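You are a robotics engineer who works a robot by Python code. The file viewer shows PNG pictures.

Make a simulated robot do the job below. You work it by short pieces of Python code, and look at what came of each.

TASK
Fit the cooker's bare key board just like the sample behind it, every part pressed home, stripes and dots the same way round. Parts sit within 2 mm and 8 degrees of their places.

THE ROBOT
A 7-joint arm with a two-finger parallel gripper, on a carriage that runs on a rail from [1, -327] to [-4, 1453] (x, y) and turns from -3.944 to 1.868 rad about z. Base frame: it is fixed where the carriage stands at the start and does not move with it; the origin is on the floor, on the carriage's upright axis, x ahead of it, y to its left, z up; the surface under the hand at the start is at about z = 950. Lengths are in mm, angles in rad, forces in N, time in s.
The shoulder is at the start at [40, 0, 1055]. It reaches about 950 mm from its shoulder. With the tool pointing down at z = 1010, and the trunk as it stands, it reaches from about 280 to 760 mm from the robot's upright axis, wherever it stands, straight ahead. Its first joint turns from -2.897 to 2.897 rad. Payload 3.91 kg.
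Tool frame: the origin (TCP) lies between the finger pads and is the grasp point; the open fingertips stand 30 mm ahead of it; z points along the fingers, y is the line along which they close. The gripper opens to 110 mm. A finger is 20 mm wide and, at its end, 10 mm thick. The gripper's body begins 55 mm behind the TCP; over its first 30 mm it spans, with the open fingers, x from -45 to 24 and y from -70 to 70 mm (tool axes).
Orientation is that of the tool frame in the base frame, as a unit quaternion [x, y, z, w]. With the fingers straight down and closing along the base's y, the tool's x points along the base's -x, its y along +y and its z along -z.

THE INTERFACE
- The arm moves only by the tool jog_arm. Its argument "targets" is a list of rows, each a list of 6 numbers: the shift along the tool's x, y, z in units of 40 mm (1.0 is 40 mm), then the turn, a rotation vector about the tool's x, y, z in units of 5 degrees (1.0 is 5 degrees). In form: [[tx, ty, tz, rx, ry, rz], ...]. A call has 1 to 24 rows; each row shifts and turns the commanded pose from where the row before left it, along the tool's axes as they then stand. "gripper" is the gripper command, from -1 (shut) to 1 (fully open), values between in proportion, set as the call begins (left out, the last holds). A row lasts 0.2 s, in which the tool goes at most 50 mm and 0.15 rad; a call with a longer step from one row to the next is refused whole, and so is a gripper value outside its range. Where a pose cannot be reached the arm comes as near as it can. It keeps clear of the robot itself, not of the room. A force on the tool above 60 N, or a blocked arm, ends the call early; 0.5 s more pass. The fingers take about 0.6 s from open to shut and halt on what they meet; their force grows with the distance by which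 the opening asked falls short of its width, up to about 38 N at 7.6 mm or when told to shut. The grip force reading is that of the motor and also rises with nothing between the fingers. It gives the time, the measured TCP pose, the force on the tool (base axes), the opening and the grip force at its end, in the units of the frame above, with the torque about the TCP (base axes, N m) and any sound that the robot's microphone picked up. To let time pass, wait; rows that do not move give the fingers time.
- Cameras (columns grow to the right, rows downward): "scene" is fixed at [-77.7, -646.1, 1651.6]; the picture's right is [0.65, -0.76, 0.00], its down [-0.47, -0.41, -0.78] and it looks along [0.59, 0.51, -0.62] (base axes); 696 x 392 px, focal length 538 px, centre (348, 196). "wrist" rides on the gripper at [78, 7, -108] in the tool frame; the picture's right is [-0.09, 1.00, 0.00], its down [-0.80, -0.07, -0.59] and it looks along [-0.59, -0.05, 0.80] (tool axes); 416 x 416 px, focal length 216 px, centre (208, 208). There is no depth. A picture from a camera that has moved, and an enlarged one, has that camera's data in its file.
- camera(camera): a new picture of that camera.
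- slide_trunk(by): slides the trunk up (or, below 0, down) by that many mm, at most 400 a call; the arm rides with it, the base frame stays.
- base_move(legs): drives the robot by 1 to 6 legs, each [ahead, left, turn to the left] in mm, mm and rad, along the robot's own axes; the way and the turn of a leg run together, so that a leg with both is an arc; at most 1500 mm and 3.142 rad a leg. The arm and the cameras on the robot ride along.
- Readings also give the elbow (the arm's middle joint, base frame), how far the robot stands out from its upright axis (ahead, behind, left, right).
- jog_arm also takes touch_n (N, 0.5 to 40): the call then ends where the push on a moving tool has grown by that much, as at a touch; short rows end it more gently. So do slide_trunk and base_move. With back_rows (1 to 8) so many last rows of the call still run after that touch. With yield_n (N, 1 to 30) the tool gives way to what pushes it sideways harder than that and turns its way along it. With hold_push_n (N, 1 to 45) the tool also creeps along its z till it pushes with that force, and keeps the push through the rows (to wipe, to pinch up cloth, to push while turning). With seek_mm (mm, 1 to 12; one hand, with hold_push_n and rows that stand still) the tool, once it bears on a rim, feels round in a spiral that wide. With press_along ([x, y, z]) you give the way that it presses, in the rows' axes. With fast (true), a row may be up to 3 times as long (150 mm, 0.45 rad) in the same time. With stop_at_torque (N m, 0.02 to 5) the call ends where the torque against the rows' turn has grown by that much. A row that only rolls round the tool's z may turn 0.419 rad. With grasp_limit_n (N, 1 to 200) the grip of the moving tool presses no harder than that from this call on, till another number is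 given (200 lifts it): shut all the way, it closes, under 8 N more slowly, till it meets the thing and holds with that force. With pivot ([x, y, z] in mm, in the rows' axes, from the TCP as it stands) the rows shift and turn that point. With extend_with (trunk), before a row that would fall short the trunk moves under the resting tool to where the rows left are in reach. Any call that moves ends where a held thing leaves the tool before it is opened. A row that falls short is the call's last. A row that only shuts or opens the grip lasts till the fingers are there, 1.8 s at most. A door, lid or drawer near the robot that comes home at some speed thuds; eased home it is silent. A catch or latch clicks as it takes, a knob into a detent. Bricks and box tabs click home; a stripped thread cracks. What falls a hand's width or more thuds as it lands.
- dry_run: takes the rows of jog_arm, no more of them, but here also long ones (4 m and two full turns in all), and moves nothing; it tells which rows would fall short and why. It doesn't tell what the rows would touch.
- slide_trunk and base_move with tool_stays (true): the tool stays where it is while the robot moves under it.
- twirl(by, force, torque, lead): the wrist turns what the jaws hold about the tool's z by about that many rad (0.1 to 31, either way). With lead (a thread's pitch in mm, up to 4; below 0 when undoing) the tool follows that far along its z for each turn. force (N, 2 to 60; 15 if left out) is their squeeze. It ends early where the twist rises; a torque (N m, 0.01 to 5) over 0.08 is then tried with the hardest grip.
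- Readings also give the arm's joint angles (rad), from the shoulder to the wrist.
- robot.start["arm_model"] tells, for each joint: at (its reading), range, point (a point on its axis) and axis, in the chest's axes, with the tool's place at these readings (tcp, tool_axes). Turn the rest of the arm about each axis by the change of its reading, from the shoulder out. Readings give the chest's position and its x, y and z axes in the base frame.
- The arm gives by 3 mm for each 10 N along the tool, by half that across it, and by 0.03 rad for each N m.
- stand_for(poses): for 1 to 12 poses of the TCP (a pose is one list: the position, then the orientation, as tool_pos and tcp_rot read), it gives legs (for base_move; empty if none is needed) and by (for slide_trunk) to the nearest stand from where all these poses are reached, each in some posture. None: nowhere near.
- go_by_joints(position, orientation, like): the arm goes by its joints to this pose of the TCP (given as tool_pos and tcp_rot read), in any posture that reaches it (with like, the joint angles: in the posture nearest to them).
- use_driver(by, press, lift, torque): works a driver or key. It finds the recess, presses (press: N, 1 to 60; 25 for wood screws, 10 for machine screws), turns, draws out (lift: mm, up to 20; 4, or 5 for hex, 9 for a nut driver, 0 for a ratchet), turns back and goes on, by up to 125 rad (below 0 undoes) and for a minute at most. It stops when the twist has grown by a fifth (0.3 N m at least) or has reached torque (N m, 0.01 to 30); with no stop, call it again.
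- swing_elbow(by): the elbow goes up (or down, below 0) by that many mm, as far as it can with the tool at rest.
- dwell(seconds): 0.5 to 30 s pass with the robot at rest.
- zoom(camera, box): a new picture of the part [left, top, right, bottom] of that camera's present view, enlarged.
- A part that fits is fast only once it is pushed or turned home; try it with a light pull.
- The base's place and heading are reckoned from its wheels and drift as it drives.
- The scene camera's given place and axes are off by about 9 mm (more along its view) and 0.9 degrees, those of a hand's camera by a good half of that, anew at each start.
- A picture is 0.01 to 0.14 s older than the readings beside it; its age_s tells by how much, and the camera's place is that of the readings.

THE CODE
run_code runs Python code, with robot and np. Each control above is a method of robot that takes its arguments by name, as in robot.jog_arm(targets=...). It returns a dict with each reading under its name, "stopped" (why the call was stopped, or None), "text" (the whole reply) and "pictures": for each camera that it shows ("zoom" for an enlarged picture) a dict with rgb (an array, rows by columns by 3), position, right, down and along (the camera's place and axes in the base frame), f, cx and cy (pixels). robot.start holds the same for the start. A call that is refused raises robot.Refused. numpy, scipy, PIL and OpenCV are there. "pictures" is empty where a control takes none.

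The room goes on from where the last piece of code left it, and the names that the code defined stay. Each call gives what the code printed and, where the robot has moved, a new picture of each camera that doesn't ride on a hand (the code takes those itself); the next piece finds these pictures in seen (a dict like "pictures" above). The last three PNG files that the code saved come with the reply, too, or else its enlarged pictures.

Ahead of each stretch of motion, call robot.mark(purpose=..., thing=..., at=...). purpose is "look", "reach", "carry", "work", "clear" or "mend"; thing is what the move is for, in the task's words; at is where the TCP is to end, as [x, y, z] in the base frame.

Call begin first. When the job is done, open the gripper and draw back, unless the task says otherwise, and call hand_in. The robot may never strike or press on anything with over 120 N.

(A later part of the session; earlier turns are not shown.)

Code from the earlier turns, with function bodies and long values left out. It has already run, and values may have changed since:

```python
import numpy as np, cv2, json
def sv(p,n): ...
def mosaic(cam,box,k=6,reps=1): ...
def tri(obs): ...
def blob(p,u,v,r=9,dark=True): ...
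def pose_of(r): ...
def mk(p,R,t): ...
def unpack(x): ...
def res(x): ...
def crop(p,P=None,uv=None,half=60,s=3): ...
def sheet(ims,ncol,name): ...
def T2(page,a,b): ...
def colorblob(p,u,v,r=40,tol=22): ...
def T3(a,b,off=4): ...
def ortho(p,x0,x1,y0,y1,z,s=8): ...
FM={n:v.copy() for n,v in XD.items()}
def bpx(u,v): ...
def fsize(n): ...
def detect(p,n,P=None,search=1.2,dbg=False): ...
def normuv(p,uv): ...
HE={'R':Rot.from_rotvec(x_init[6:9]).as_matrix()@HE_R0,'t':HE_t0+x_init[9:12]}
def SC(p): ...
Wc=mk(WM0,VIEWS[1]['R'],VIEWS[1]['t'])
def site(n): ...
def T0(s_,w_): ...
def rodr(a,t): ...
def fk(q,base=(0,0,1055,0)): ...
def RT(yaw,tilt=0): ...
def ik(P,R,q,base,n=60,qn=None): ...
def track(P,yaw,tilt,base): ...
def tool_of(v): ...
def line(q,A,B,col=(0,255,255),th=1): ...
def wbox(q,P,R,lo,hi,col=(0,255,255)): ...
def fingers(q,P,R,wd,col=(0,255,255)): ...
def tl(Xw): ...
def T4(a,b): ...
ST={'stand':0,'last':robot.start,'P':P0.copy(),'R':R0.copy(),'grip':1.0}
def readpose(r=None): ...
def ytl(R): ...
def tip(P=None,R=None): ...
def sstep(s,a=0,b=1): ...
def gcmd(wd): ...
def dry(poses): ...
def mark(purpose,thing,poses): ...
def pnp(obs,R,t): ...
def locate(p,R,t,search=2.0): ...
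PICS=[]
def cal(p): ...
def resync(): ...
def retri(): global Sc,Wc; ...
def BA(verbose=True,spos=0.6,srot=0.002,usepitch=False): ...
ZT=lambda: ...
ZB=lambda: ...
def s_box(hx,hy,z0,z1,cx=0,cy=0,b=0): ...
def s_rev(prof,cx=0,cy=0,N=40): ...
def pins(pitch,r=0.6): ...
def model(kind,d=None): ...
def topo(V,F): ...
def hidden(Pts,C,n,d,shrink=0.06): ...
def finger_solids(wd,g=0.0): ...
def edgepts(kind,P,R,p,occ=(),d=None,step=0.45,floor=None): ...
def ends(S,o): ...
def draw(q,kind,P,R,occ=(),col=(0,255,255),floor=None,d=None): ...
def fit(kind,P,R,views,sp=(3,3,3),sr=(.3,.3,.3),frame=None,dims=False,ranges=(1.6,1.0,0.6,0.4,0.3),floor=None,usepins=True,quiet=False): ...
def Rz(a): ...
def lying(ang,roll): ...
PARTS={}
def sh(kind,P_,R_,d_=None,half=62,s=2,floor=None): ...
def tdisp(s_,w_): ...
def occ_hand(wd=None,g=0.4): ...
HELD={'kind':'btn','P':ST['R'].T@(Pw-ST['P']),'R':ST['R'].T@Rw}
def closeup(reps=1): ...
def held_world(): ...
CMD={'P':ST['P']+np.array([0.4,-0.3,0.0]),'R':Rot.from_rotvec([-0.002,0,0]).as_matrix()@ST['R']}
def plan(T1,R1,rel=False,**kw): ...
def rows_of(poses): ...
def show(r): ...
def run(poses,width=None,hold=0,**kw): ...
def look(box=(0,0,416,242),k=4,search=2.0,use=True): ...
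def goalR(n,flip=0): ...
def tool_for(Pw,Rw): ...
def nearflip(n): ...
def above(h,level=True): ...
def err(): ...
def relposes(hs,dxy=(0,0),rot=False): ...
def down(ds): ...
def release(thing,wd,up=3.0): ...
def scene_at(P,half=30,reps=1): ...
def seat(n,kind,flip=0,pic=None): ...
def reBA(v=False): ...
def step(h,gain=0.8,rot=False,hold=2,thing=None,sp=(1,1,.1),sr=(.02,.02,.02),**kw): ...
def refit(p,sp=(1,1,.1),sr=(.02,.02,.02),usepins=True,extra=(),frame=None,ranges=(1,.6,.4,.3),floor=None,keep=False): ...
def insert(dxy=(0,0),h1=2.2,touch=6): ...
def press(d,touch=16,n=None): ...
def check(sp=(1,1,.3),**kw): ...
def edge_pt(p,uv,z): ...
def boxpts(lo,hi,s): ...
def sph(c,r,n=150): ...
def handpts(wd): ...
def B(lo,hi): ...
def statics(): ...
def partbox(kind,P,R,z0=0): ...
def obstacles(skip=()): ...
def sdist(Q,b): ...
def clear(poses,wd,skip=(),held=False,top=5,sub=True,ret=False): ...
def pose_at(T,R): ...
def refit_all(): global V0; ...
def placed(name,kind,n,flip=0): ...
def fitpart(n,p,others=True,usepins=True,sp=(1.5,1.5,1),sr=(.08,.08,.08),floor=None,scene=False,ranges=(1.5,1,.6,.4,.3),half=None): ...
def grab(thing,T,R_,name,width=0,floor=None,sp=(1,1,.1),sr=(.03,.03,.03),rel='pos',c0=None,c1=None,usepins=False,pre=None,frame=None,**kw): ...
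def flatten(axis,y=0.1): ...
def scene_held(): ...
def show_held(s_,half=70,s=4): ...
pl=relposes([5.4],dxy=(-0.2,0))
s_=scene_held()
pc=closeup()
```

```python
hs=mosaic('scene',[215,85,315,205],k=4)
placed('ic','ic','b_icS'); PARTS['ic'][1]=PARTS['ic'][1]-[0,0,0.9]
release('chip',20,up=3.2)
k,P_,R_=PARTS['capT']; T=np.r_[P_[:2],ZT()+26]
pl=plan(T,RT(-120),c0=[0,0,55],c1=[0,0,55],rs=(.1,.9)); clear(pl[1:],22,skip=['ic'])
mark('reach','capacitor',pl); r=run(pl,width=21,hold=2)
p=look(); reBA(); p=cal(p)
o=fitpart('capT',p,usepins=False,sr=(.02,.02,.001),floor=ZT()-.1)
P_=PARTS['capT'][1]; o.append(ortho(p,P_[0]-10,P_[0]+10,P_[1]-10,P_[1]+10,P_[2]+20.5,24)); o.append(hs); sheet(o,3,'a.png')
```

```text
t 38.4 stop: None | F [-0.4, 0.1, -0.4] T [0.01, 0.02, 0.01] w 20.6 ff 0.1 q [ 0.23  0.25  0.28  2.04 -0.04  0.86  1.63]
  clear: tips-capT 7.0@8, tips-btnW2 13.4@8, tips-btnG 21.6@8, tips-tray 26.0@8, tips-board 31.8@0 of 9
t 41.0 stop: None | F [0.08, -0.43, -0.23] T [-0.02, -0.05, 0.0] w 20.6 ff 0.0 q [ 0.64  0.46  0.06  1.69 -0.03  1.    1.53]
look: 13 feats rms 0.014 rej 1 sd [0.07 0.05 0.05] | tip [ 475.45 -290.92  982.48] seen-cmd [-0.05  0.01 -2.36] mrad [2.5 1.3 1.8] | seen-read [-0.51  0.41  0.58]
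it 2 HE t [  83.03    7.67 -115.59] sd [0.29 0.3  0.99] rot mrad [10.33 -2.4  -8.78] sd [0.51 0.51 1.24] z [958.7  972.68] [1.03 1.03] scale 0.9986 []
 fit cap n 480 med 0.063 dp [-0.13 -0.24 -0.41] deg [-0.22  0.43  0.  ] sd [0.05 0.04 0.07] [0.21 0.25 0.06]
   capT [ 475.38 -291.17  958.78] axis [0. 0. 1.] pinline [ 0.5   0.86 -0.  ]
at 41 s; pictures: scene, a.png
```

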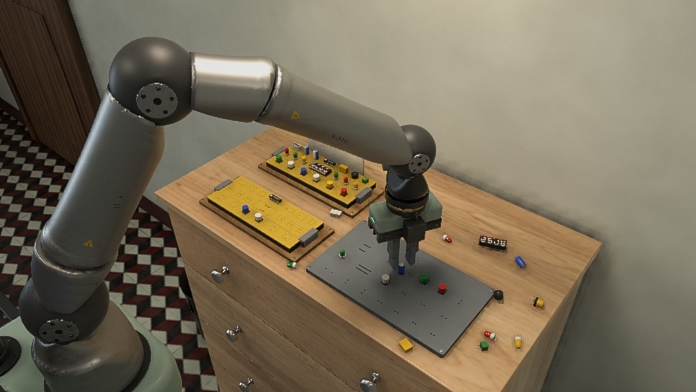

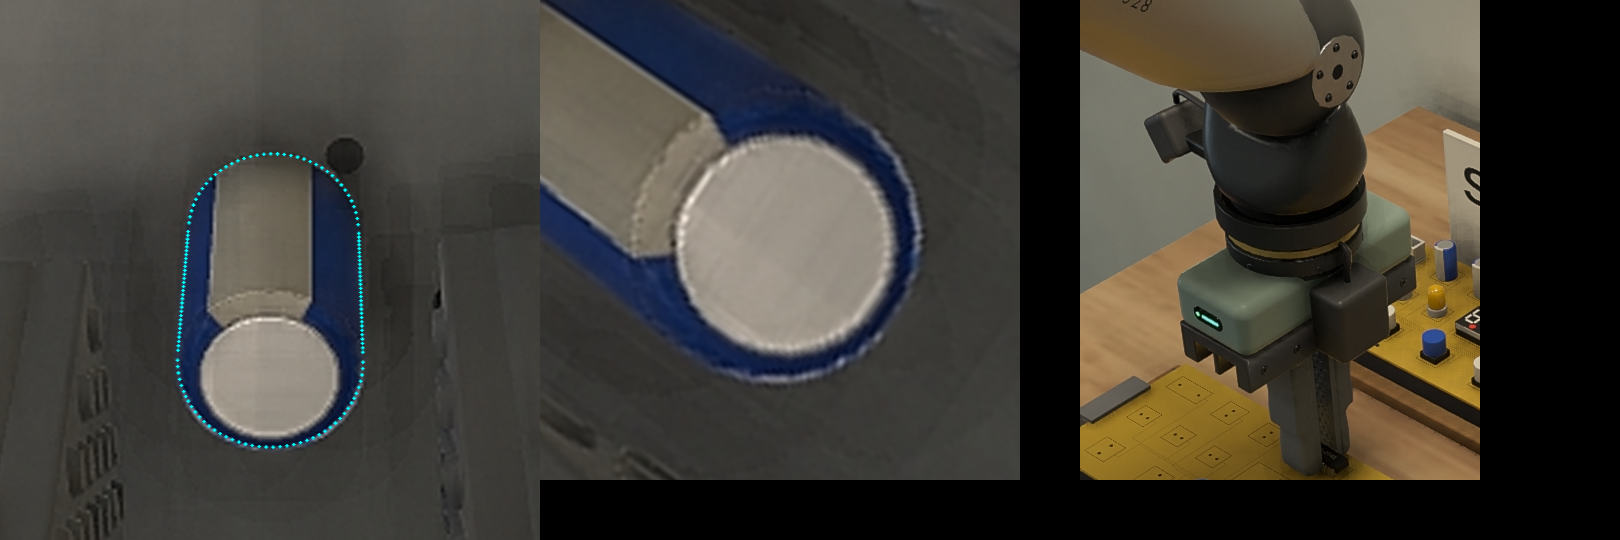

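```python
def s_prism(poly,z0,z1):
    n=len(poly); V=np.array([[a,b,z] for z in(z0,z1) for a,b in poly],float)
    return V,[list(range(n))[::-1],list(range(n,2*n))]+[[i,(i+1)%n,n+(i+1)%n,n+i] for i in range(n)]
_model=model
def model(kind,d=None):
    S=_model(kind,d)
    if kind=='cap':
        an=np.radians(90+np.linspace(-32.4,32.4,9)); poly=[(4.6*np.cos(an[0]),4.6*np.sin(an[0]))]+[(6.28*np.cos(a),6.28*np.sin(a)) for a in an]+[(4.6*np.cos(an[-1]),4.6*np.sin(an[-1]))]
        S=[S[0],s_prism(poly,0.1,20.45),s_rev([(4.6,20.0),(4.6,20.6)])]+S[1:]
    return S
_look=look
def look(use=True,**kw):
    c=(CMD['P'].copy(),CMD['R'].copy()); rb=ST.get('rebase'); p=_look(use=use,**kw)
    if not use and not rb: CMD['P'],CMD['R']=c
    return p
CMD['P']=CMD['P']-[0,0,0.9]
PARTS['capT'][2]=Rz(62.9-90); o=fitpart('capT',cal(PICS[-1]),usepins=False,sr=(.02,.02,.1),floor=ZT()-.1)
P_=PARTS['capT'][1]
q1=grab('capacitor',np.r_[P_[:2],ZT()+8],RT(-118),'capT',floor=ZT()-.1,sr=(.02,.02,.05))
pl=plan(tip()+[0,0,10],RT(-118),vmax=5,rel='pos'); mark('carry','capacitor',pl); r=run(pl,touch_n=10)
p=look(); q2=refit(closeup(),sp=(1,1,.1),sr=(.03,.03,.05)); print(HELD['P'])
sheet(o+[q1,q2,crop(p,np.r_[P_[:2],ZT()],half=80,s=3)],4,'a.png')
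```

```text
fit cap n 891 med 0.069 dp [-0.08 -0.03  0.27] deg [-0.06  0.1  -0.62] sd [0.04 0.04 0.05] [0.16 0.17 0.44]
   capT [ 475.3  -291.19  959.05] axis [0. 0. 1.] pinline [ 0.47  0.89 -0.  ]
  clear: tips-btnW2 7.3@2, tips-tray 9.0@2, tips-btnG 18.7@1 of 3
t 42.0 stop: None | F [-0.1, 0.0, 0.4] T [0.0, -0.01, -0.01] w 20.6 ff 0.0 q [ 0.64  0.47  0.06  1.71 -0.04  0.96  1.5 ]
t 43.0 stop: None | F [0.61, -0.12, 0.84] T [-0.08, -0.75, 0.07] w 10.9 ff 37.9 q [ 0.64  0.47  0.07  1.71 -0.03  0.96  1.5 ]
look: 11 feats rms 0.010 rej 1 sd [0.06 0.06 0.04] | tip [ 475.9  -289.84  966.87] seen-cmd [ 0.56  1.36 -0.82] mrad [ 1.6 -6.6  1.5] | seen-read [ 0.4  -0.29  0.67]
 fit cap n 223 med 0.047 dp [0.05 0.13 0.01] deg [ 0.17 -0.24 -1.22] sd [0.11 0.1  0.1 ] [0.29 0.3  0.78]
 held at [-1.38  0.05 37.81] axis [ 0.  0. -1.] pinline [1.   0.02 0.  ]
t 44.1 stop: stopped in row 3: the force on the tool changed by as much as was asked; the commanded pose now lies on the row's line, as far along as the tool got | F [8.7, 0.5, 0.3] T [-0.06, -1.11, 0.07] w 10.9 ff 38.0 q [ 0.64  0.47  0.06  1.7  -0.04  0.97  1.5 ]
   > stopped in row 3: the force on the tool changed by as much as was asked; the commanded pose now lies on the row's line, as far along as the tool got
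look: 11 feats rms 0.009 rej 1 sd [0.06 0.06 0.04] | tip [ 475.89 -289.97  967.8 ] seen-cmd [ 0.65  0.03 -0.4 ] mrad [-1.3  0.7  1. ] | seen-read [ 0.67  0.07 -0.4 ]
 fit cap n 222 med 0.030 dp [ 0.54  0.1  -0.  ] deg [-0.18  0.57 -0.26] sd [0.11 0.1  0.1 ] [0.27 0.32 0.76]
[-0.84  0.15 37.8 ]
at 44 s; pictures: scene
```

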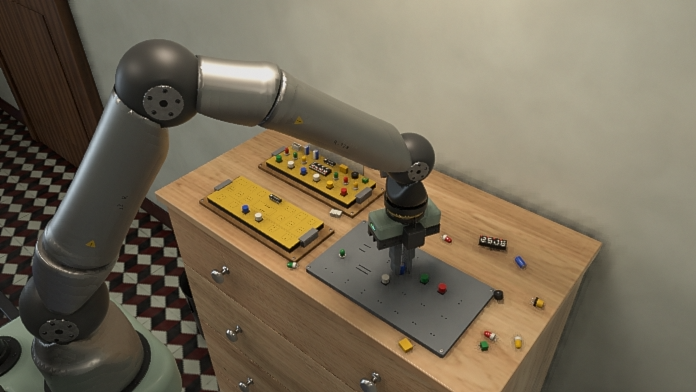

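View /workdir/runs/start0/a.png

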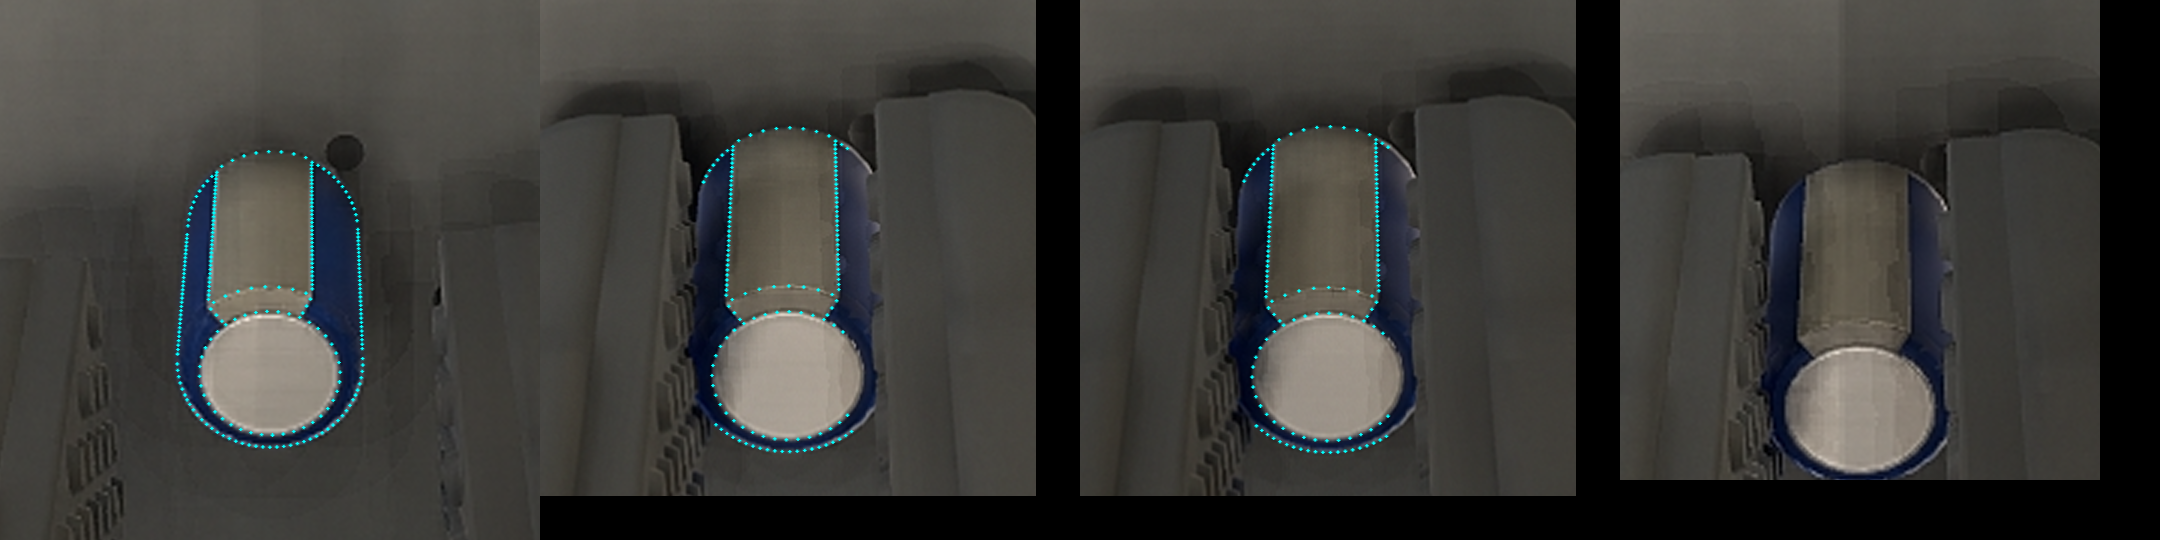

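```python
s_=scene_at(held_world()[0]+[0,0,10],half=50,reps=2); sv(s_,'b.png')
print(ST['last']['text']); print(held_world(),ZT())
```

```text
clock: 44.1
tool_pos: [475.3, -290.1, 998.2]
tcp_rot: [0.857, 0.515, 0.0, -0.002]
ft_force: [8.7, 0.5, 0.3]
torque: [-0.06, -1.11, 0.07]
gripper_width: 10.9
finger_force: 38.0
joint angles: [0.637, 0.473, 0.063, 1.703, -0.035, 0.969, 1.499]
elbow: [208.0, -121.4, 1373.5]
joints allow a turn about the tool's z of: [2.269, -5.236]
trunk travel left (down, up): [-500.0, 90.0]
robot x, y, heading: [-1.5, 1.8, -0.005]
stands out: [542.0, 209.0, 1663.0, 538.0]
chest position: [-0.4, -0.5, 1055.9]
chest axes: [[1.0, -0.0001, -0.0001], [0.0001, 1.0, -0.0001], [0.0001, 0.0001, 1.0]]
stopped in row 3: the force on the tool changed by as much as was asked; the commanded pose now lies on the row's line, as far along as the tool got
(array([ 475.6 , -290.77,  960.  ]), array([[ 0.88,  0.48, -0.  ],
       [-0.48,  0.88, -0.01],
       [-0.  ,  0.01,  1.  ]])) 958.6950683695687
at 44 s; pictures: b.png
```

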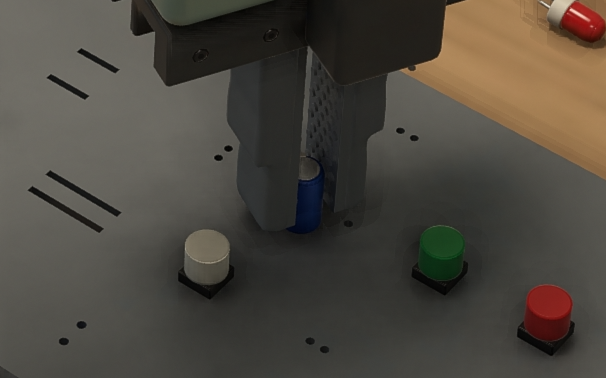

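```python
capT_w=PARTS['capT'][1].copy()
pl=[(CMD['P']+[0.7,0,d],CMD['R']) for d in np.arange(1,10.1,1.0)]
mark('work','capacitor',pl); r=run(pl,touch_n=25,hold=2)
p=look(use=False); s_=scene_at(held_world()[0]+[0,0,10],half=30,reps=2)
q2=refit(closeup(),extra=[s_],sp=(1,1,2),sr=(.05,.05,.08),usepins=False,ranges=(2,1.5,1,.6,.4,.3)); print(HELD['P'],held_world()[0]-capT_w,held_world()[1][:,1:].T)
sheet([q2,show_held(s_,half=80,s=3)],2,'a.png')
```

```text
t 46.8 stop: None | F [-0.8, 0.7, -3.06] T [0.01, -0.04, 0.03] w 10.8 ff 38.1 q [ 0.64  0.46  0.06  1.69 -0.03  0.99  1.5 ]
look: 11 feats rms 0.011 rej 1 sd [0.07 0.07 0.05] | tip [ 475.94 -289.99  977.85] seen-cmd [-0.64 -0.02  0.05] mrad [ 0.6 -1.3 -2. ] | seen-read [-0.61  0.73 -0.55]
 fit cap n 141 med 0.061 dp [-0.33 -0.2  -1.9 ] deg [-1.4   0.67  2.13] sd [0.22 0.13 0.18] [0.4  0.68 1.08]
[-1.71 -0.15 35.9 ] [-0.3  -0.22 12.9 ] [[ 0.52  0.86  0.01]
 [-0.02 -0.    1.  ]]
at 47 s; pictures: scene, a.png
```

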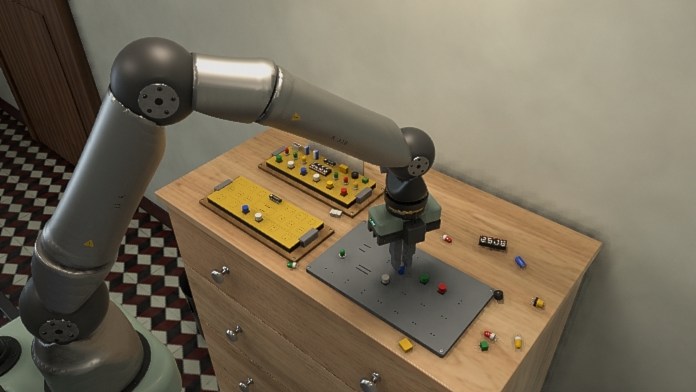

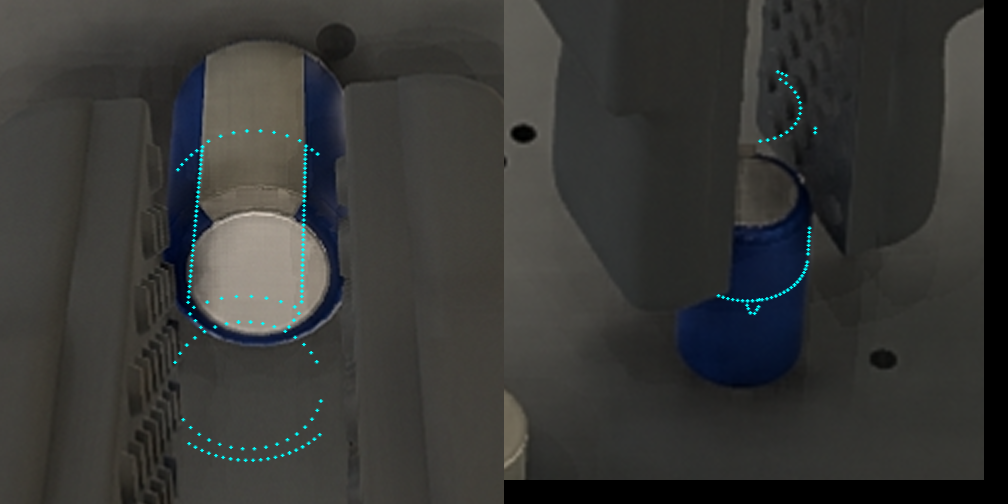

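```python
print(FM['t_dispSa'],FM['t_dispSb'],FM['t9a'],FM['t9b'],FM['t10'],FM['t11a'],FM['t11b'],FM['t1a'],FM['t5b'])
p=cal(PICS[-1]); print(detect(Wc,'t_dispSa',dbg=True),detect(Wc,'t9a',dbg=True),detect(Wc,'t11a',dbg=True))
o=fitpart('capT',p,others=False,scene=True,usepins=False,sp=(1,1,1),sr=(.05,.05,.1),floor=ZT()-.1)
k,P_,R_=PARTS['capT']; print('pins',P_+R_[:,1]*2.5,P_-R_[:,1]*2.5)
sheet(o,2,'a.png')
```

```text
[ 474.98 -203.32  958.7 ] [ 489.96 -203.23  958.7 ] [ 480.21 -257.45  958.7 ] [ 485.21 -257.43  958.7 ] [ 482.93 -303.1   958.7 ] [ 479.41 -406.55  958.7 ] [ 487.39 -406.49  958.7 ] [ 398.1  -182.55  958.7 ] [ 399.14 -409.86  958.7 ]
(array([ 474.98, -203.29,  958.7 ]), array([15.4,  2.4]), np.float32(6.637843)) (array([ 480.23, -257.45,  958.7 ]), array([2.6, 2.7]), np.float32(2.6109529)) (array([ 479.41, -406.55,  958.7 ]), array([2.8, 2.8]), np.float32(2.8084965))
 fit cap n 367 med 0.042 dp [-0.08  0.03  0.47] deg [ 0.48  0.15 -1.12] sd [0.07 0.06 0.06] [0.23 0.24 0.55]
   capT [ 475.22 -291.17  959.52] axis [ 0.   -0.01  1.  ] pinline [0.48 0.88 0.  ]
pins [ 476.43 -288.98  959.53] [ 474.01 -293.36  959.51]
at 47 s; pictures: a.png
```

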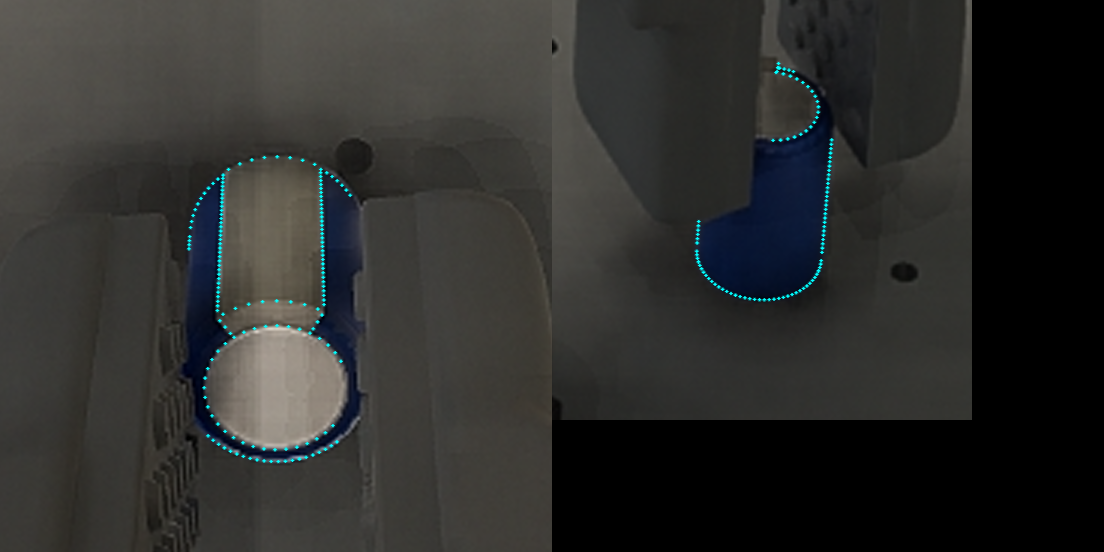

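```python
P_=PARTS['capT'][1]; T=np.r_[P_[:2],ZT()+1.8]
robot.mark(purpose='mend',thing='capacitor',at=[float(v) for v in T+[0,0,30]])
r=run([],width=21,hold=1)
pl=plan(T,RT(-179.7),c0=[0,0,0],c1=[0,0,12],rs=(0,.8),dyaw=-62); clear(pl,21,skip=['capT']); r=run(pl,hold=2)
p=look(); print(tip()-T)
sv(crop(p,P_,half=120,s=2),'a.png')
```

```text
t 47.8 stop: None | F [-0.05, 0.34, -0.74] T [-0.02, -0.03, -0.01] w 20.8 ff 0.1 q [ 0.64  0.46  0.06  1.69 -0.03  0.99  1.5 ]
  clear: tips-tray 1.8@9, tips-btnW2 9.5@0.5, tips-table 11.5@9, tips-btnG 15.2@4.5, fing-btnG 18.5@9 of 10
t 50.4 stop: None | F [-0.34, 0.1, -0.12] T [0.04, -0.02, -0.02] w 20.8 ff 0.0 q [ 0.44  0.49 -0.19  1.71  0.11  0.96  2.46]
look: 12 feats rms 0.017 rej 1 sd [0.08 0.05 0.05] | tip [ 474.37 -290.95  961.04] seen-cmd [-0.85  0.22  0.54] mrad [ 2.3  1.3 -7.5] | seen-read [-0.79  1.58  0.94]
[-0.85  0.22  0.54]
at 50 s; pictures: scene, a.png
```

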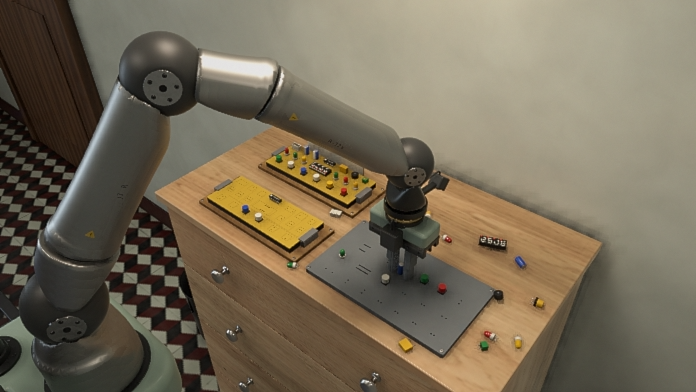

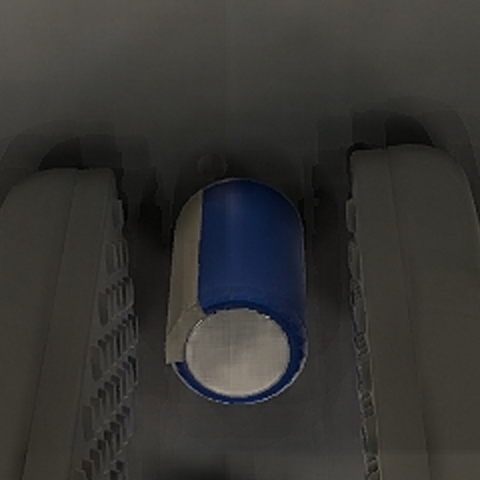

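```python
robot.mark(purpose='mend',thing='capacitor',at=[float(v) for v in CMD['P']+[0,0,4]])
r=run([],width=0,hold=4)
def capstate():
    p=look(use=False); pc=mk(mosaic('wrist',[165,150,233,218]),ST['R']@HE['R'],ST['P']+ST['R']@HE['t'])
    k,P_,R_=PARTS['capT']; s_=scene_at(P_+[0,0,10],reps=2)
    P2,R2,_=fit(k,P_,R_,[(pc,occ_hand()),(s_,occ_hand())],sp=(.7,1.5,2),sr=(.08,.08,.1),usepins=False,ranges=(2,1.5,1,.6,.4,.3),floor=ZT()-.1); PARTS['capT']=[k,P2,R2]
    HELD['P']=HELD['P0']=ST['R'].T@(P2-ST['P']); HELD['R']=HELD['R0']=ST['R'].T@R2
    print('   cap base',P2-[0,0,ZT()],'axis',R2[:,2],'stripe %.1f'%np.degrees(np.arctan2(R2[1,1],R2[0,1])),'in hand',HELD['P'])
    return [draw(crop(pc,P2+R2[:,2]*9,half=110,s=2),k,P2,R2,occ_hand(),floor=ZT()),draw(crop(s_,P2+R2[:,2]*9,half=74,s=3),k,P2,R2,occ_hand(),floor=ZT())]
o=capstate()
pl=[(CMD['P']+[0,0,d],CMD['R']) for d in (1.5,3,4.2)]; r=run(pl,hold=10)
o+=capstate(); sheet(o,4,'a.png')
```

```text
t 51.6 stop: None | F [0.14, -0.13, 0.38] T [-0.11, -0.51, 0.06] w 11.5 ff 38.2 q [ 0.44  0.48 -0.19  1.71  0.11  0.95  2.46]
look: 16 feats rms 0.019 rej 0 sd [0.07 0.05 0.05] | tip [ 474.47 -291.01  961.08] seen-cmd [-0.58  0.12  0.48] mrad [ 1.4  0.4 -3.9] | seen-read [-0.71  1.54  0.88]
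 fit cap n 249 med 0.056 dp [ 0.38 -0.14 -0.64] deg [-0.83 -1.34  0.7 ] sd [0.08 0.1  0.12] [0.32 0.33 1.01]
   cap base [ 475.6  -291.3     0.18] axis [-0.02  0.01  1.  ] stripe 61.9 in hand [ 1.13  0.3  32.21]
t 54.3 stop: None | F [-0.23, 0.1, -1.38] T [-0.09, -0.22, 0.06] w 11.5 ff 37.8 q [ 0.44  0.48 -0.19  1.71  0.11  0.96  2.46]
look: 16 feats rms 0.015 rej 0 sd [0.07 0.05 0.05] | tip [ 474.4  -291.02  964.42] seen-cmd [-0.64  0.1  -0.38] mrad [ 1.7  1.9 -3.8] | seen-read [0.27 1.91 0.42]
 fit cap n 256 med 0.053 dp [-0.03  0.03  0.01] deg [ 0.15  0.14 -0.07] sd [0.09 0.09 0.13] [0.32 0.32 0.98]
   cap base [ 475.57 -291.27    0.19] axis [-0.02  0.    1.  ] stripe 61.8 in hand [ 1.18  0.27 35.54]
at 54 s; pictures: scene, a.png
```

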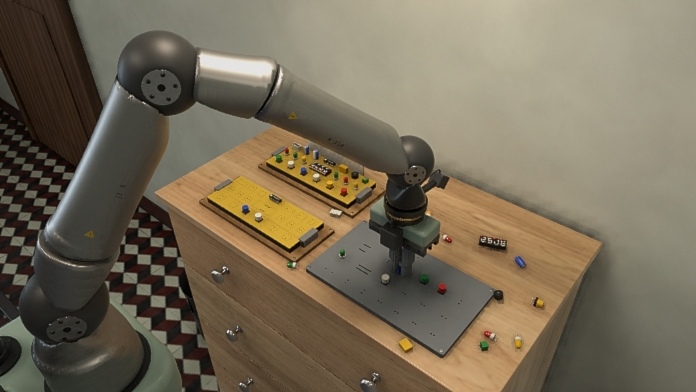

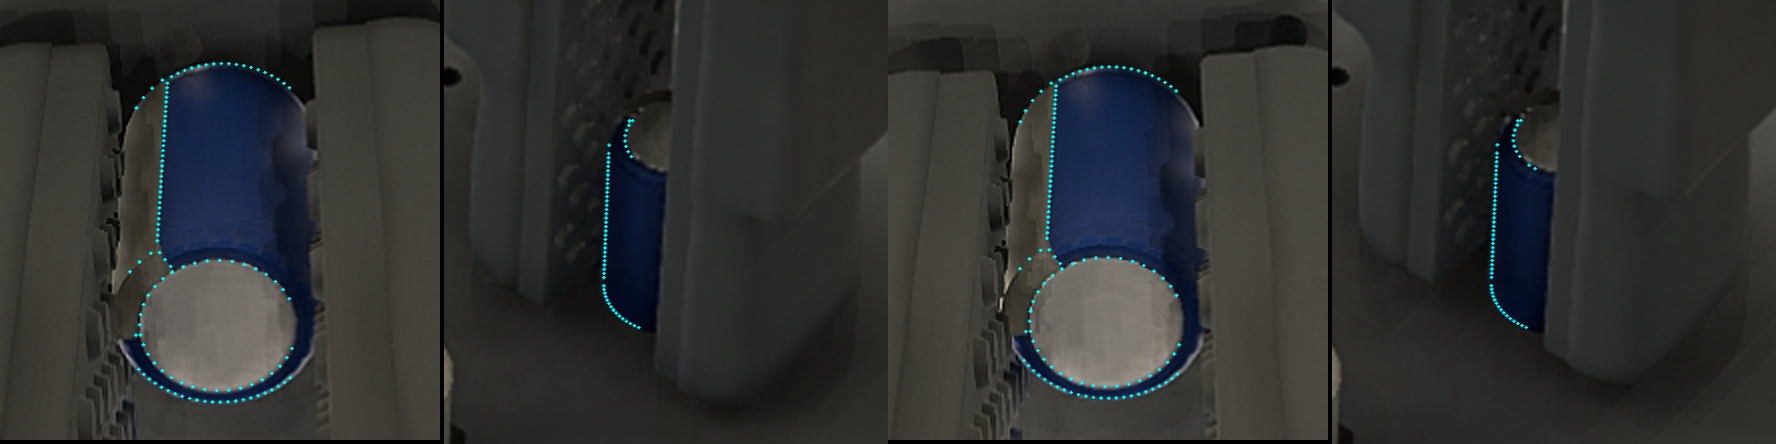

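```python
def about(piv,axis,degs,shift=(0,0,0),P=None,R=None):
    P=CMD['P'] if P is None else P; R=CMD['R'] if R is None else R; out=[]
    for i,a in enumerate(degs):
        M=rodr(axis,np.radians(a)); out.append((piv+M@(P-piv)+np.array(shift)*(i+1)/len(degs),M@R))
    return out
piv=np.array([475.4,-291.2+6.1,ZT()]); C0=(CMD['P'].copy(),CMD['R'].copy())
pl=about(piv,[-1,0,0],np.arange(1.5,12.1,1.5)); clear(pl,11.5,skip=['capT'])
mark('mend','capacitor',pl); r=run(pl,touch_n=30,hold=4)
PARTS['capT'][2]=rodr([-1,0,0],np.radians(4))@PARTS['capT'][2]
o=capstate(); print(ytl(ST['R'])); sheet(o,2,'a.png')
```

```text
clear: tips-tray 3.9@7, tips-table 13.6@7, tips-btnW2 19.5@7, tips-btnG 21.6@0, fing-btnW2 24.0@7 of 8
t 57.0 stop: None | F [-0.65, 1.39, 0.45] T [0.21, 0.67, -0.06] w 11.2 ff 38.6 q [ 0.3   0.44 -0.26  1.81 -0.1   0.81  2.67]
look: 20 feats rms 0.020 rej 0 sd [0.04 0.04 0.04] | tip [ 474.34 -289.46  965.31] seen-cmd [-0.71  0.26 -0.61] mrad [ 4.8  3.2 -3. ] | seen-read [ 0.26  0.62 -0.71]
 fit cap n 191 med 0.059 dp [-0.43  0.62  0.05] deg [-3.31 -0.82  6.79] sd [0.13 0.15 0.19] [0.49 0.48 1.4 ]
   cap base [ 475.14 -290.65    0.24] axis [-0.04  0.13  0.99] stripe 68.4 in hand [ 0.83 -0.13 36.48]
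(np.float64(-179.9129948976336), np.float64(-0.24946866423949107), np.float64(11.697212358909127))
at 57 s; pictures: scene, a.png
```

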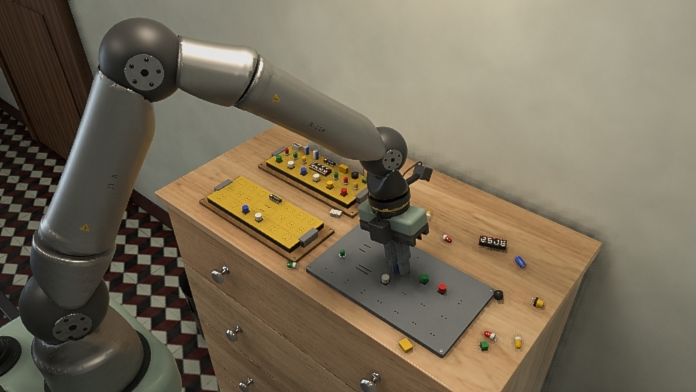

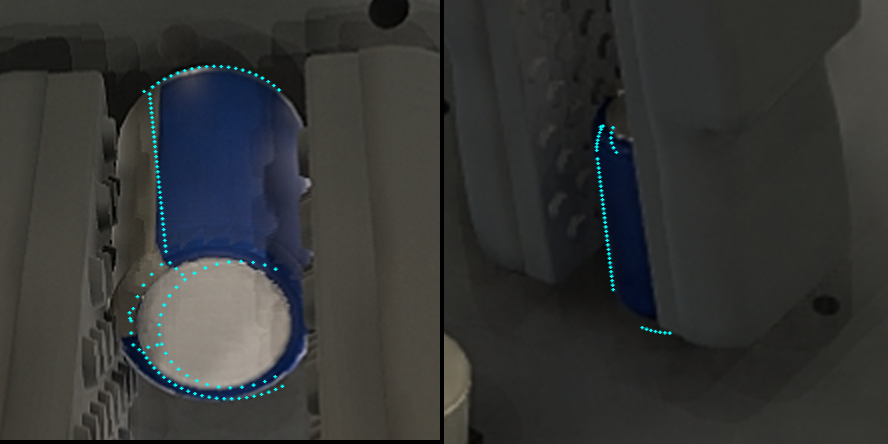

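```python
HC=(np.array([1.18,0.27,35.54]),RT(-179.7).T@Rz(61.8-90))
def capstate2():
    PARTS['capT']=['cap',ST['P']+ST['R']@HC[0],ST['R']@HC[1]]; return capstate()
o=capstate2(); sheet(o,2,'a.png')
```

```text
look: 20 feats rms 0.023 rej 0 sd [0.04 0.04 0.04] | tip [ 474.34 -289.47  965.31] seen-cmd [-0.71  0.26 -0.61] mrad [ 4.8  3.2 -3. ] | seen-read [ 0.26  0.62 -0.71]
 fit cap n 233 med 0.037 dp [0.07 0.15 0.1 ] deg [ 0.34 -1.22  0.74] sd [0.08 0.11 0.12] [0.33 0.37 0.96]
   cap base [ 475.57 -290.7     1.34] axis [-0.02  0.2   0.98] stripe 61.6 in hand [ 1.25  0.14 35.41]
at 57 s; pictures: a.png
```

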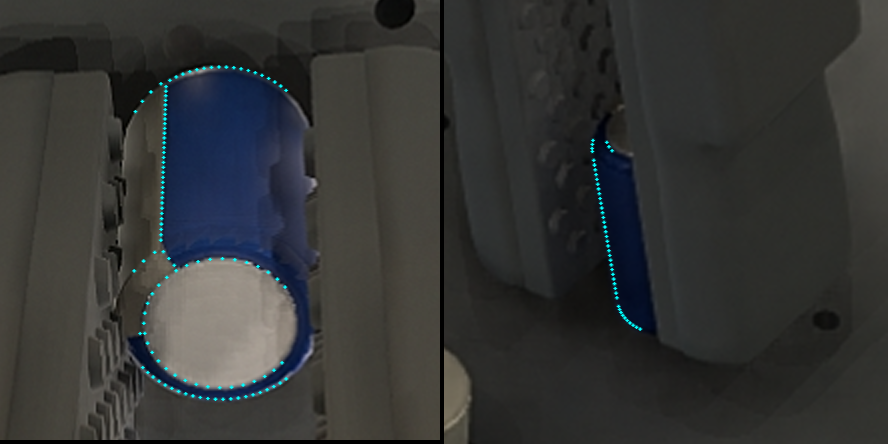

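```python
pl=[]
for i,a in enumerate(np.linspace(12,31,11)[1:]):
    P,R=about(piv,[-1,0,0],[a],P=C0[0],R=C0[1])[0]; pl.append((P-R[:,2]*3.4*(i+1)/10,R))
clear(pl,11.5,skip=['capT']); dry(pl)
mark('mend','capacitor',pl); r=run(pl,touch_n=35,hold=3)
HC=(HC[0]+[0,0,2.5],HC[1]); o=capstate2(); print(ytl(ST['R'])); sheet(o,2,'a.png')
```

```text
clear: tips-tray 3.1@9, tips-table 12.8@9, tips-btnW2 19.5@0, tips-btnG 23.6@0, fing-tray 23.7@9 of 10
10 rows; every row is in reach
t 59.7 stop: None | F [-0.37, -2.24, -2.29] T [-0.06, -0.03, 0.02] w 10.8 ff 37.9 q [-0.18  0.47 -0.67  1.95 -0.37  0.62  3.02]
look: 17 feats rms 0.027 rej 0 sd [0.04 0.04 0.04] | tip [ 474.35 -285.93  968.13] seen-cmd [-0.7  -0.56 -1.81] mrad [-2.5 -1.4 -3.3] | seen-read [ 1.47  1.38 -0.48]
 fit cap n 175 med 0.033 dp [0.35 0.78 0.48] deg [ 0.02 -0.25  0.77] sd [0.1  0.12 0.12] [0.4  0.62 0.94]
   cap base [ 476.58 -288.95    4.97] axis [-0.01  0.51  0.86] stripe 58.6 in hand [ 2.23  0.28 35.39]
(np.float64(-179.98780509625294), np.float64(-0.047575056501111594), np.float64(31.119357709370306))
at 60 s; pictures: scene, a.png
```

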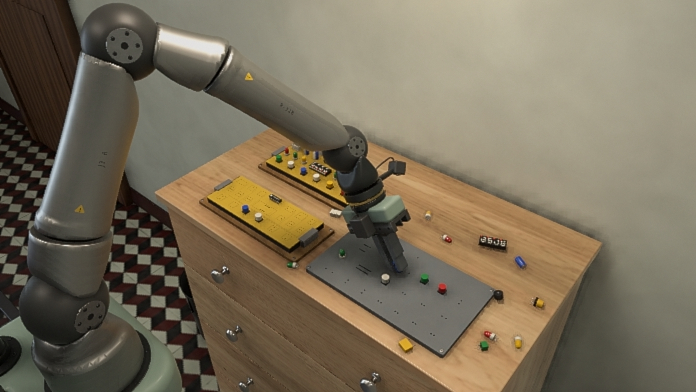

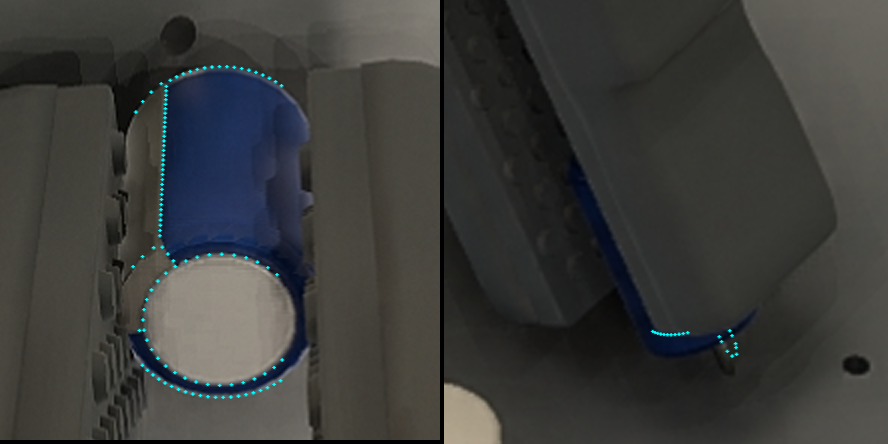

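```python
ax=-CMD['R'][:,2]; d=(ax+[0,0,1])/np.linalg.norm(ax+[0,0,1])
pl=[(CMD['P']+d*s,rodr([1,0,0],np.radians(max(0,s-4)*0.5))@CMD['R']) for s in(2,4.5,8,12,16)]
mark('mend','capacitor',pl); r=run(pl,touch_n=25,hold=1)
HC=(HELD['P']+[0.3,0,1.0],HELD['R']); o=capstate2(); sheet(o,2,'a.png')
```

```text
t 61.2 stop: None | F [1.2, -11.9, -17.2] T [-0.23, 0.01, -0.04] w 10.4 ff 37.9 q [-0.17  0.45 -0.7   1.91 -0.18  0.68  2.82]
look: 21 feats rms 0.031 rej 0 sd [0.04 0.04 0.04] | tip [ 473.37 -283.28  976.25] seen-cmd [-1.69 -4.96 -7.65] mrad [-6.9  0.9 -1.9] | seen-read [-0.18  1.87  1.05]
 fit cap n 104 med 0.053 dp [-0.2   1.23 -0.05] deg [ 4.93 -2.05 -3.79] sd [0.6  0.39 0.84] [0.6  1.4  1.48]
   cap base [ 477.39 -280.03   19.48] axis [-0.02  0.34  0.94] stripe 56.7 in hand [ 4.02 -2.1  26.86]
at 61 s; pictures: scene, a.png
```

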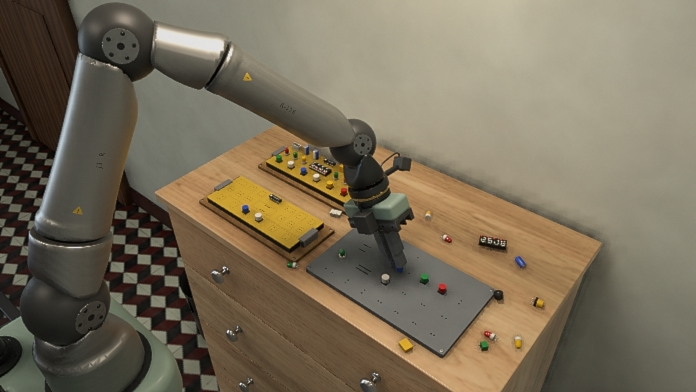

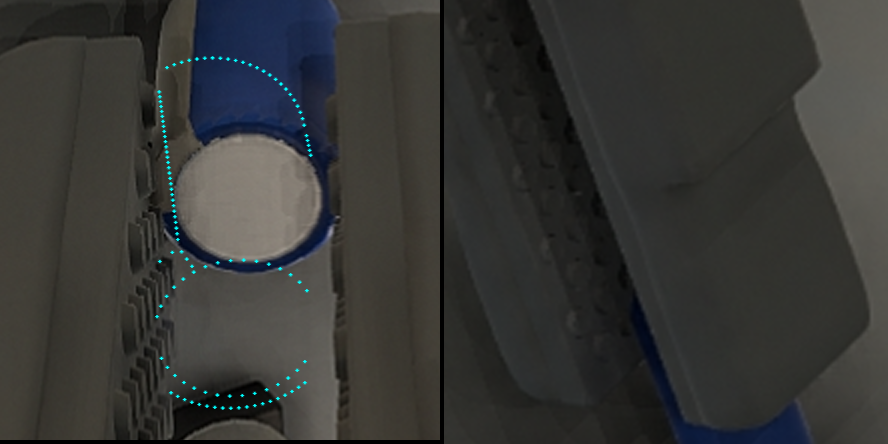

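```python
HC=(np.array([2.2,0.2,44.0]),RT(-179.7).T@Rz(60-90)); o=capstate2(); HC=(HELD['P'],HELD['R']); o=capstate2(); print(ytl(ST['R']))
k,P_,R_=PARTS['capT']; print('pin tips',P_+R_@[0,2.5,-6]-[0,0,ZT()],P_+R_@[0,-2.5,-6]-[0,0,ZT()])
s_=scene_at(P_,reps=3); q=crop(s_,P_,half=60,s=6); q['rgb']=np.clip(q['rgb']*2.2,0,255).astype(np.uint8)
pc=mk(mosaic('wrist',[165,135,233,203],reps=2),ST['R']@HE['R'],ST['P']+ST['R']@HE['t']); q2=crop(pc,P_,half=90,s=4); q2['rgb']=np.clip(q2['rgb']*2.,0,255).astype(np.uint8)
sheet(o,2,'a.png'); sheet([q,q2],2,'b.png')
```

```text
look: 21 feats rms 0.030 rej 0 sd [0.04 0.04 0.04] | tip [ 473.36 -283.28  976.24] seen-cmd [-1.69 -4.96 -7.66] mrad [-6.9  0.9 -1.9] | seen-read [-0.18  1.87  1.05]
 fit cap n 237 med 0.039 dp [-0.38 -0.26 -0.46] deg [-0.08  0.9   3.04] sd [0.07 0.07 0.08] [0.29 0.52 0.86]
   cap base [ 475.16 -289.71    4.52] axis [-0.01  0.43  0.9 ] stripe 60.6 in hand [ 1.83  0.24 44.52]
look: 21 feats rms 0.033 rej 0 sd [0.04 0.04 0.04] | tip [ 473.36 -283.28  976.24] seen-cmd [-1.69 -4.96 -7.65] mrad [-6.9  0.9 -1.9] | seen-read [-0.18  1.87  1.05]
 fit cap n 238 med 0.037 dp [-0.02 -0.01 -0.02] deg [0.01 0.07 0.09] sd [0.07 0.07 0.07] [0.29 0.52 0.86]
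   cap base [ 475.14 -289.72    4.5 ] axis [-0.01  0.43  0.9 ] stripe 60.7 in hand [ 1.81  0.23 44.54]
(np.float64(-179.8487356528323), np.float64(-0.17288620670971605), np.float64(25.367551952275928))
pin tips [ 476.31 -290.28   -1.87] [ 474.05 -294.31    0.03]
at 61 s; pictures: a.png, b.png
```

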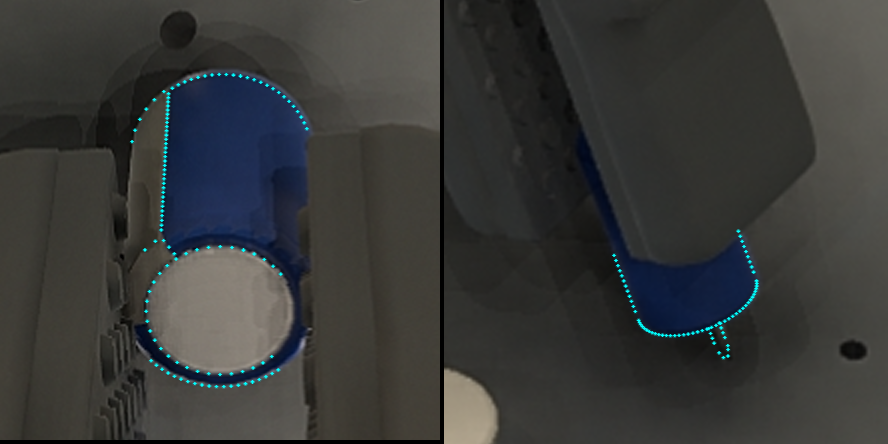

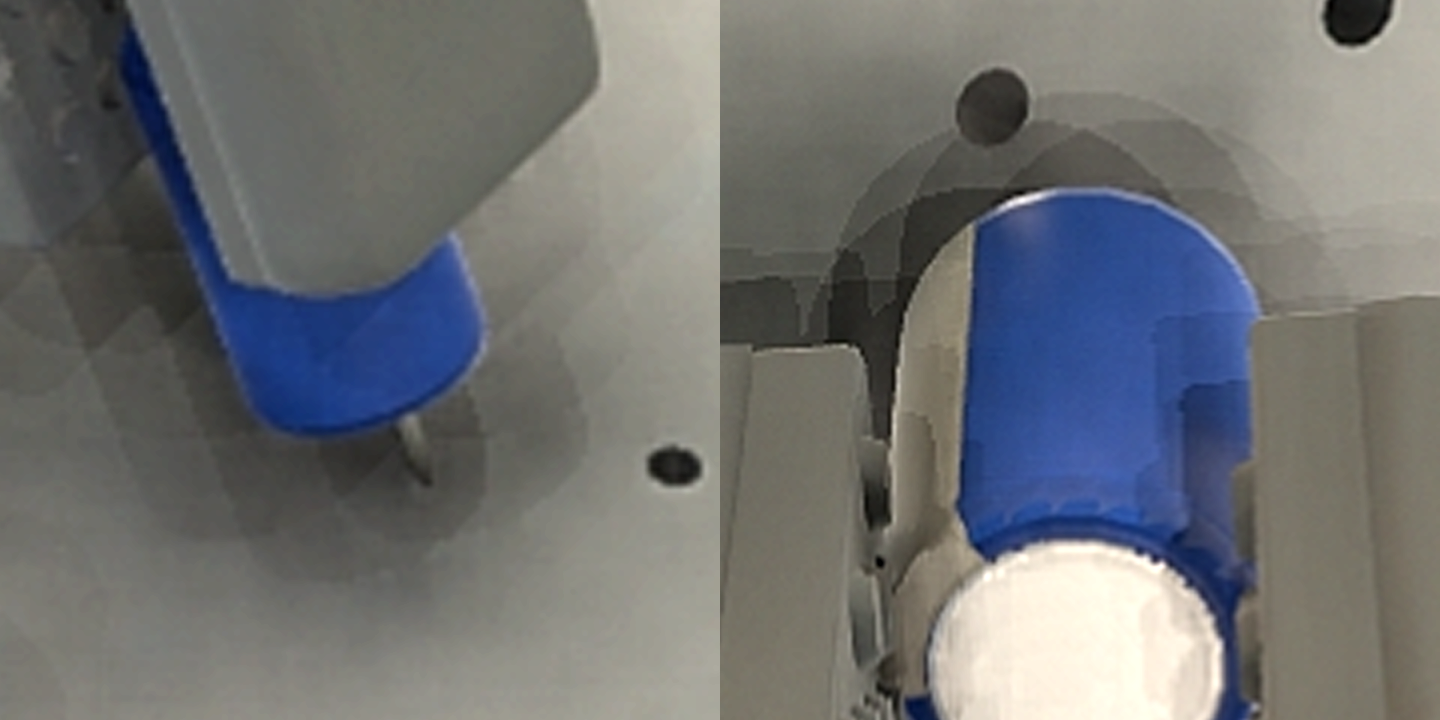

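```python
Ps,Rs=ST['P'].copy(),ST['R'].copy(); capP,capR=PARTS['capT'][1].copy(),PARTS['capT'][2].copy()
pl=[((CMD['P']+Ps)/2,Rs),(Ps+[0.7,0,0.3],Rs)]; mark('mend','capacitor',pl); r=run(pl,hold=2)
r=run([],width=16.5,hold=2)
HC=(HELD['P'],HELD['R']); o=capstate2()
sheet(o,2,'a.png')
```

```text
t 62.1 stop: None | F [0.14, -0.51, 2.28] T [-0.05, 0.05, -0.01] w 10.6 ff 38.2 q [-0.16  0.46 -0.7   1.91 -0.18  0.68  2.81]
t 62.9 stop: None | F [-0.18, 0.05, 0.59] T [-0.01, 0.0, -0.01] w 16.7 ff 0.0 q [-0.16  0.46 -0.7   1.91 -0.18  0.68  2.81]
look: 17 feats rms 0.017 rej 1 sd [0.04 0.04 0.04] | tip [ 473.36 -283.12  975.44] seen-cmd [-0.71  0.16 -1.1 ] mrad [-2.  -0.  -0.2] | seen-read [0.42 0.39 2.22]
 fit cap n 402 med 0.061 dp [-0.39  0.08 -0.07] deg [2.52 1.83 3.1 ] sd [0.07 0.05 0.07] [0.21 0.45 0.77]
   cap base [ 475.45 -289.64    4.73] axis [0.   0.39 0.92] stripe 64.9 in hand [ 2.12  0.72 43.65]
at 64 s; pictures: scene, a.png
```

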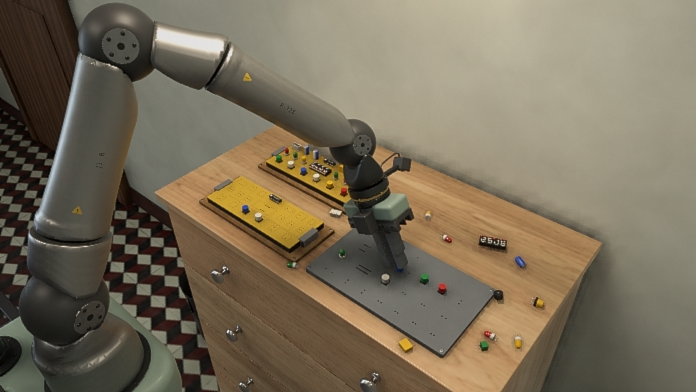

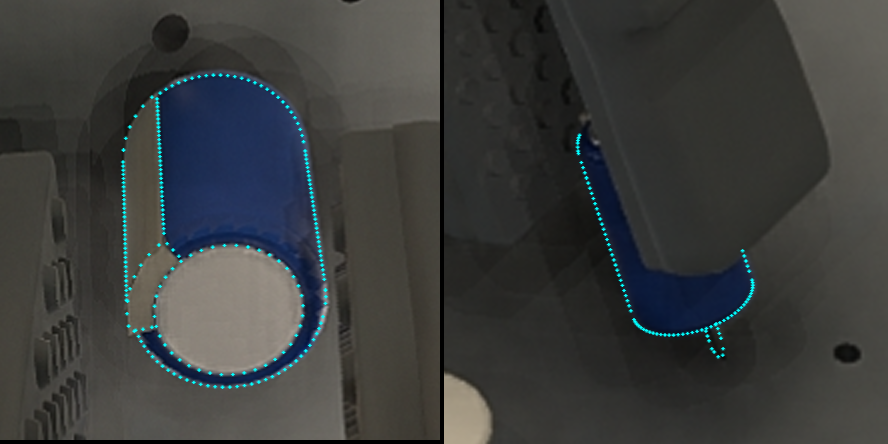

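```python
Rn=rodr([1,0,0],np.radians(1.5))@CMD['R']; Tn=tip(CMD['P'],CMD['R'])+CMD['R']@np.array([1.8,0.8,8.0])
pl=plan(Tn,Rn,vmax=6); clear(pl,16.7,skip=['capT']); mark('mend','capacitor',pl); r=run(pl,hold=1)
r=run([],width=0,hold=3)
ax=-CMD['R'][:,2]; nn=np.array([0,-ax[2],ax[1]]); 
pl=[(CMD['P']+ax*6.0*s+nn*6.5*s,CMD['R']) for s in(.25,.5,.75,1.0)]; mark('mend','capacitor',pl); r=run(pl,touch_n=40,hold=3)
HC=(np.array([0.3,0.1,36.0]),RT(-179.7).T@Rz(64-90)); o=capstate2()
k,P_,R_=PARTS['capT']; print('pin tips',P_+R_@[0,2.5,-6]-[0,0,ZT()],P_+R_@[0,-2.5,-6]-[0,0,ZT()])
sheet(o,2,'a.png')
```

```text
clear: tips-tray 3.5@2, tips-table 13.2@2, tips-btnW2 19.2@0, tips-btnG 24.4@2, fing-tray 26.2@2 of 3
t 65.2 stop: None | F [-0.4, 0.3, -1.0] T [-0.01, 0.01, -0.03] w 16.7 ff 0.0 q [-0.12  0.47 -0.67  1.9  -0.14  0.67  2.78]
t 66.2 stop: None | F [-0.14, 0.19, -0.14] T [0.03, 0.02, -0.05] w 10.8 ff 38.1 q [-0.12  0.47 -0.67  1.9  -0.14  0.67  2.78]
t 68.1 stop: None | F [-0.22, 4.43, -11.17] T [-0.01, 0.03, -0.01] w 10.8 ff 38.2 q [-0.12  0.46 -0.68  1.88 -0.14  0.69  2.76]
look: 20 feats rms 0.021 rej 0 sd [0.04 0.04 0.04] | tip [ 475.41 -291.61  977.7 ] seen-cmd [-0.45 -0.67 -0.07] mrad [-4.2 -2.5 -1.4] | seen-read [1.21 1.14 0.98]
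 fit cap n 225 med 0.033 dp [ 0.14 -0.42  0.38] deg [0.31 1.14 2.99] sd [0.09 0.12 0.1 ] [0.38 0.55 0.99]
   cap base [ 476.29 -293.89   14.  ] axis [-0.    0.4   0.92] stripe 65.2 in hand [ 0.88  0.03 35.5 ]
pin tips [ 477.27 -294.18    7.58] [ 475.32 -298.4     9.42]
at 68 s; pictures: scene, a.png
```

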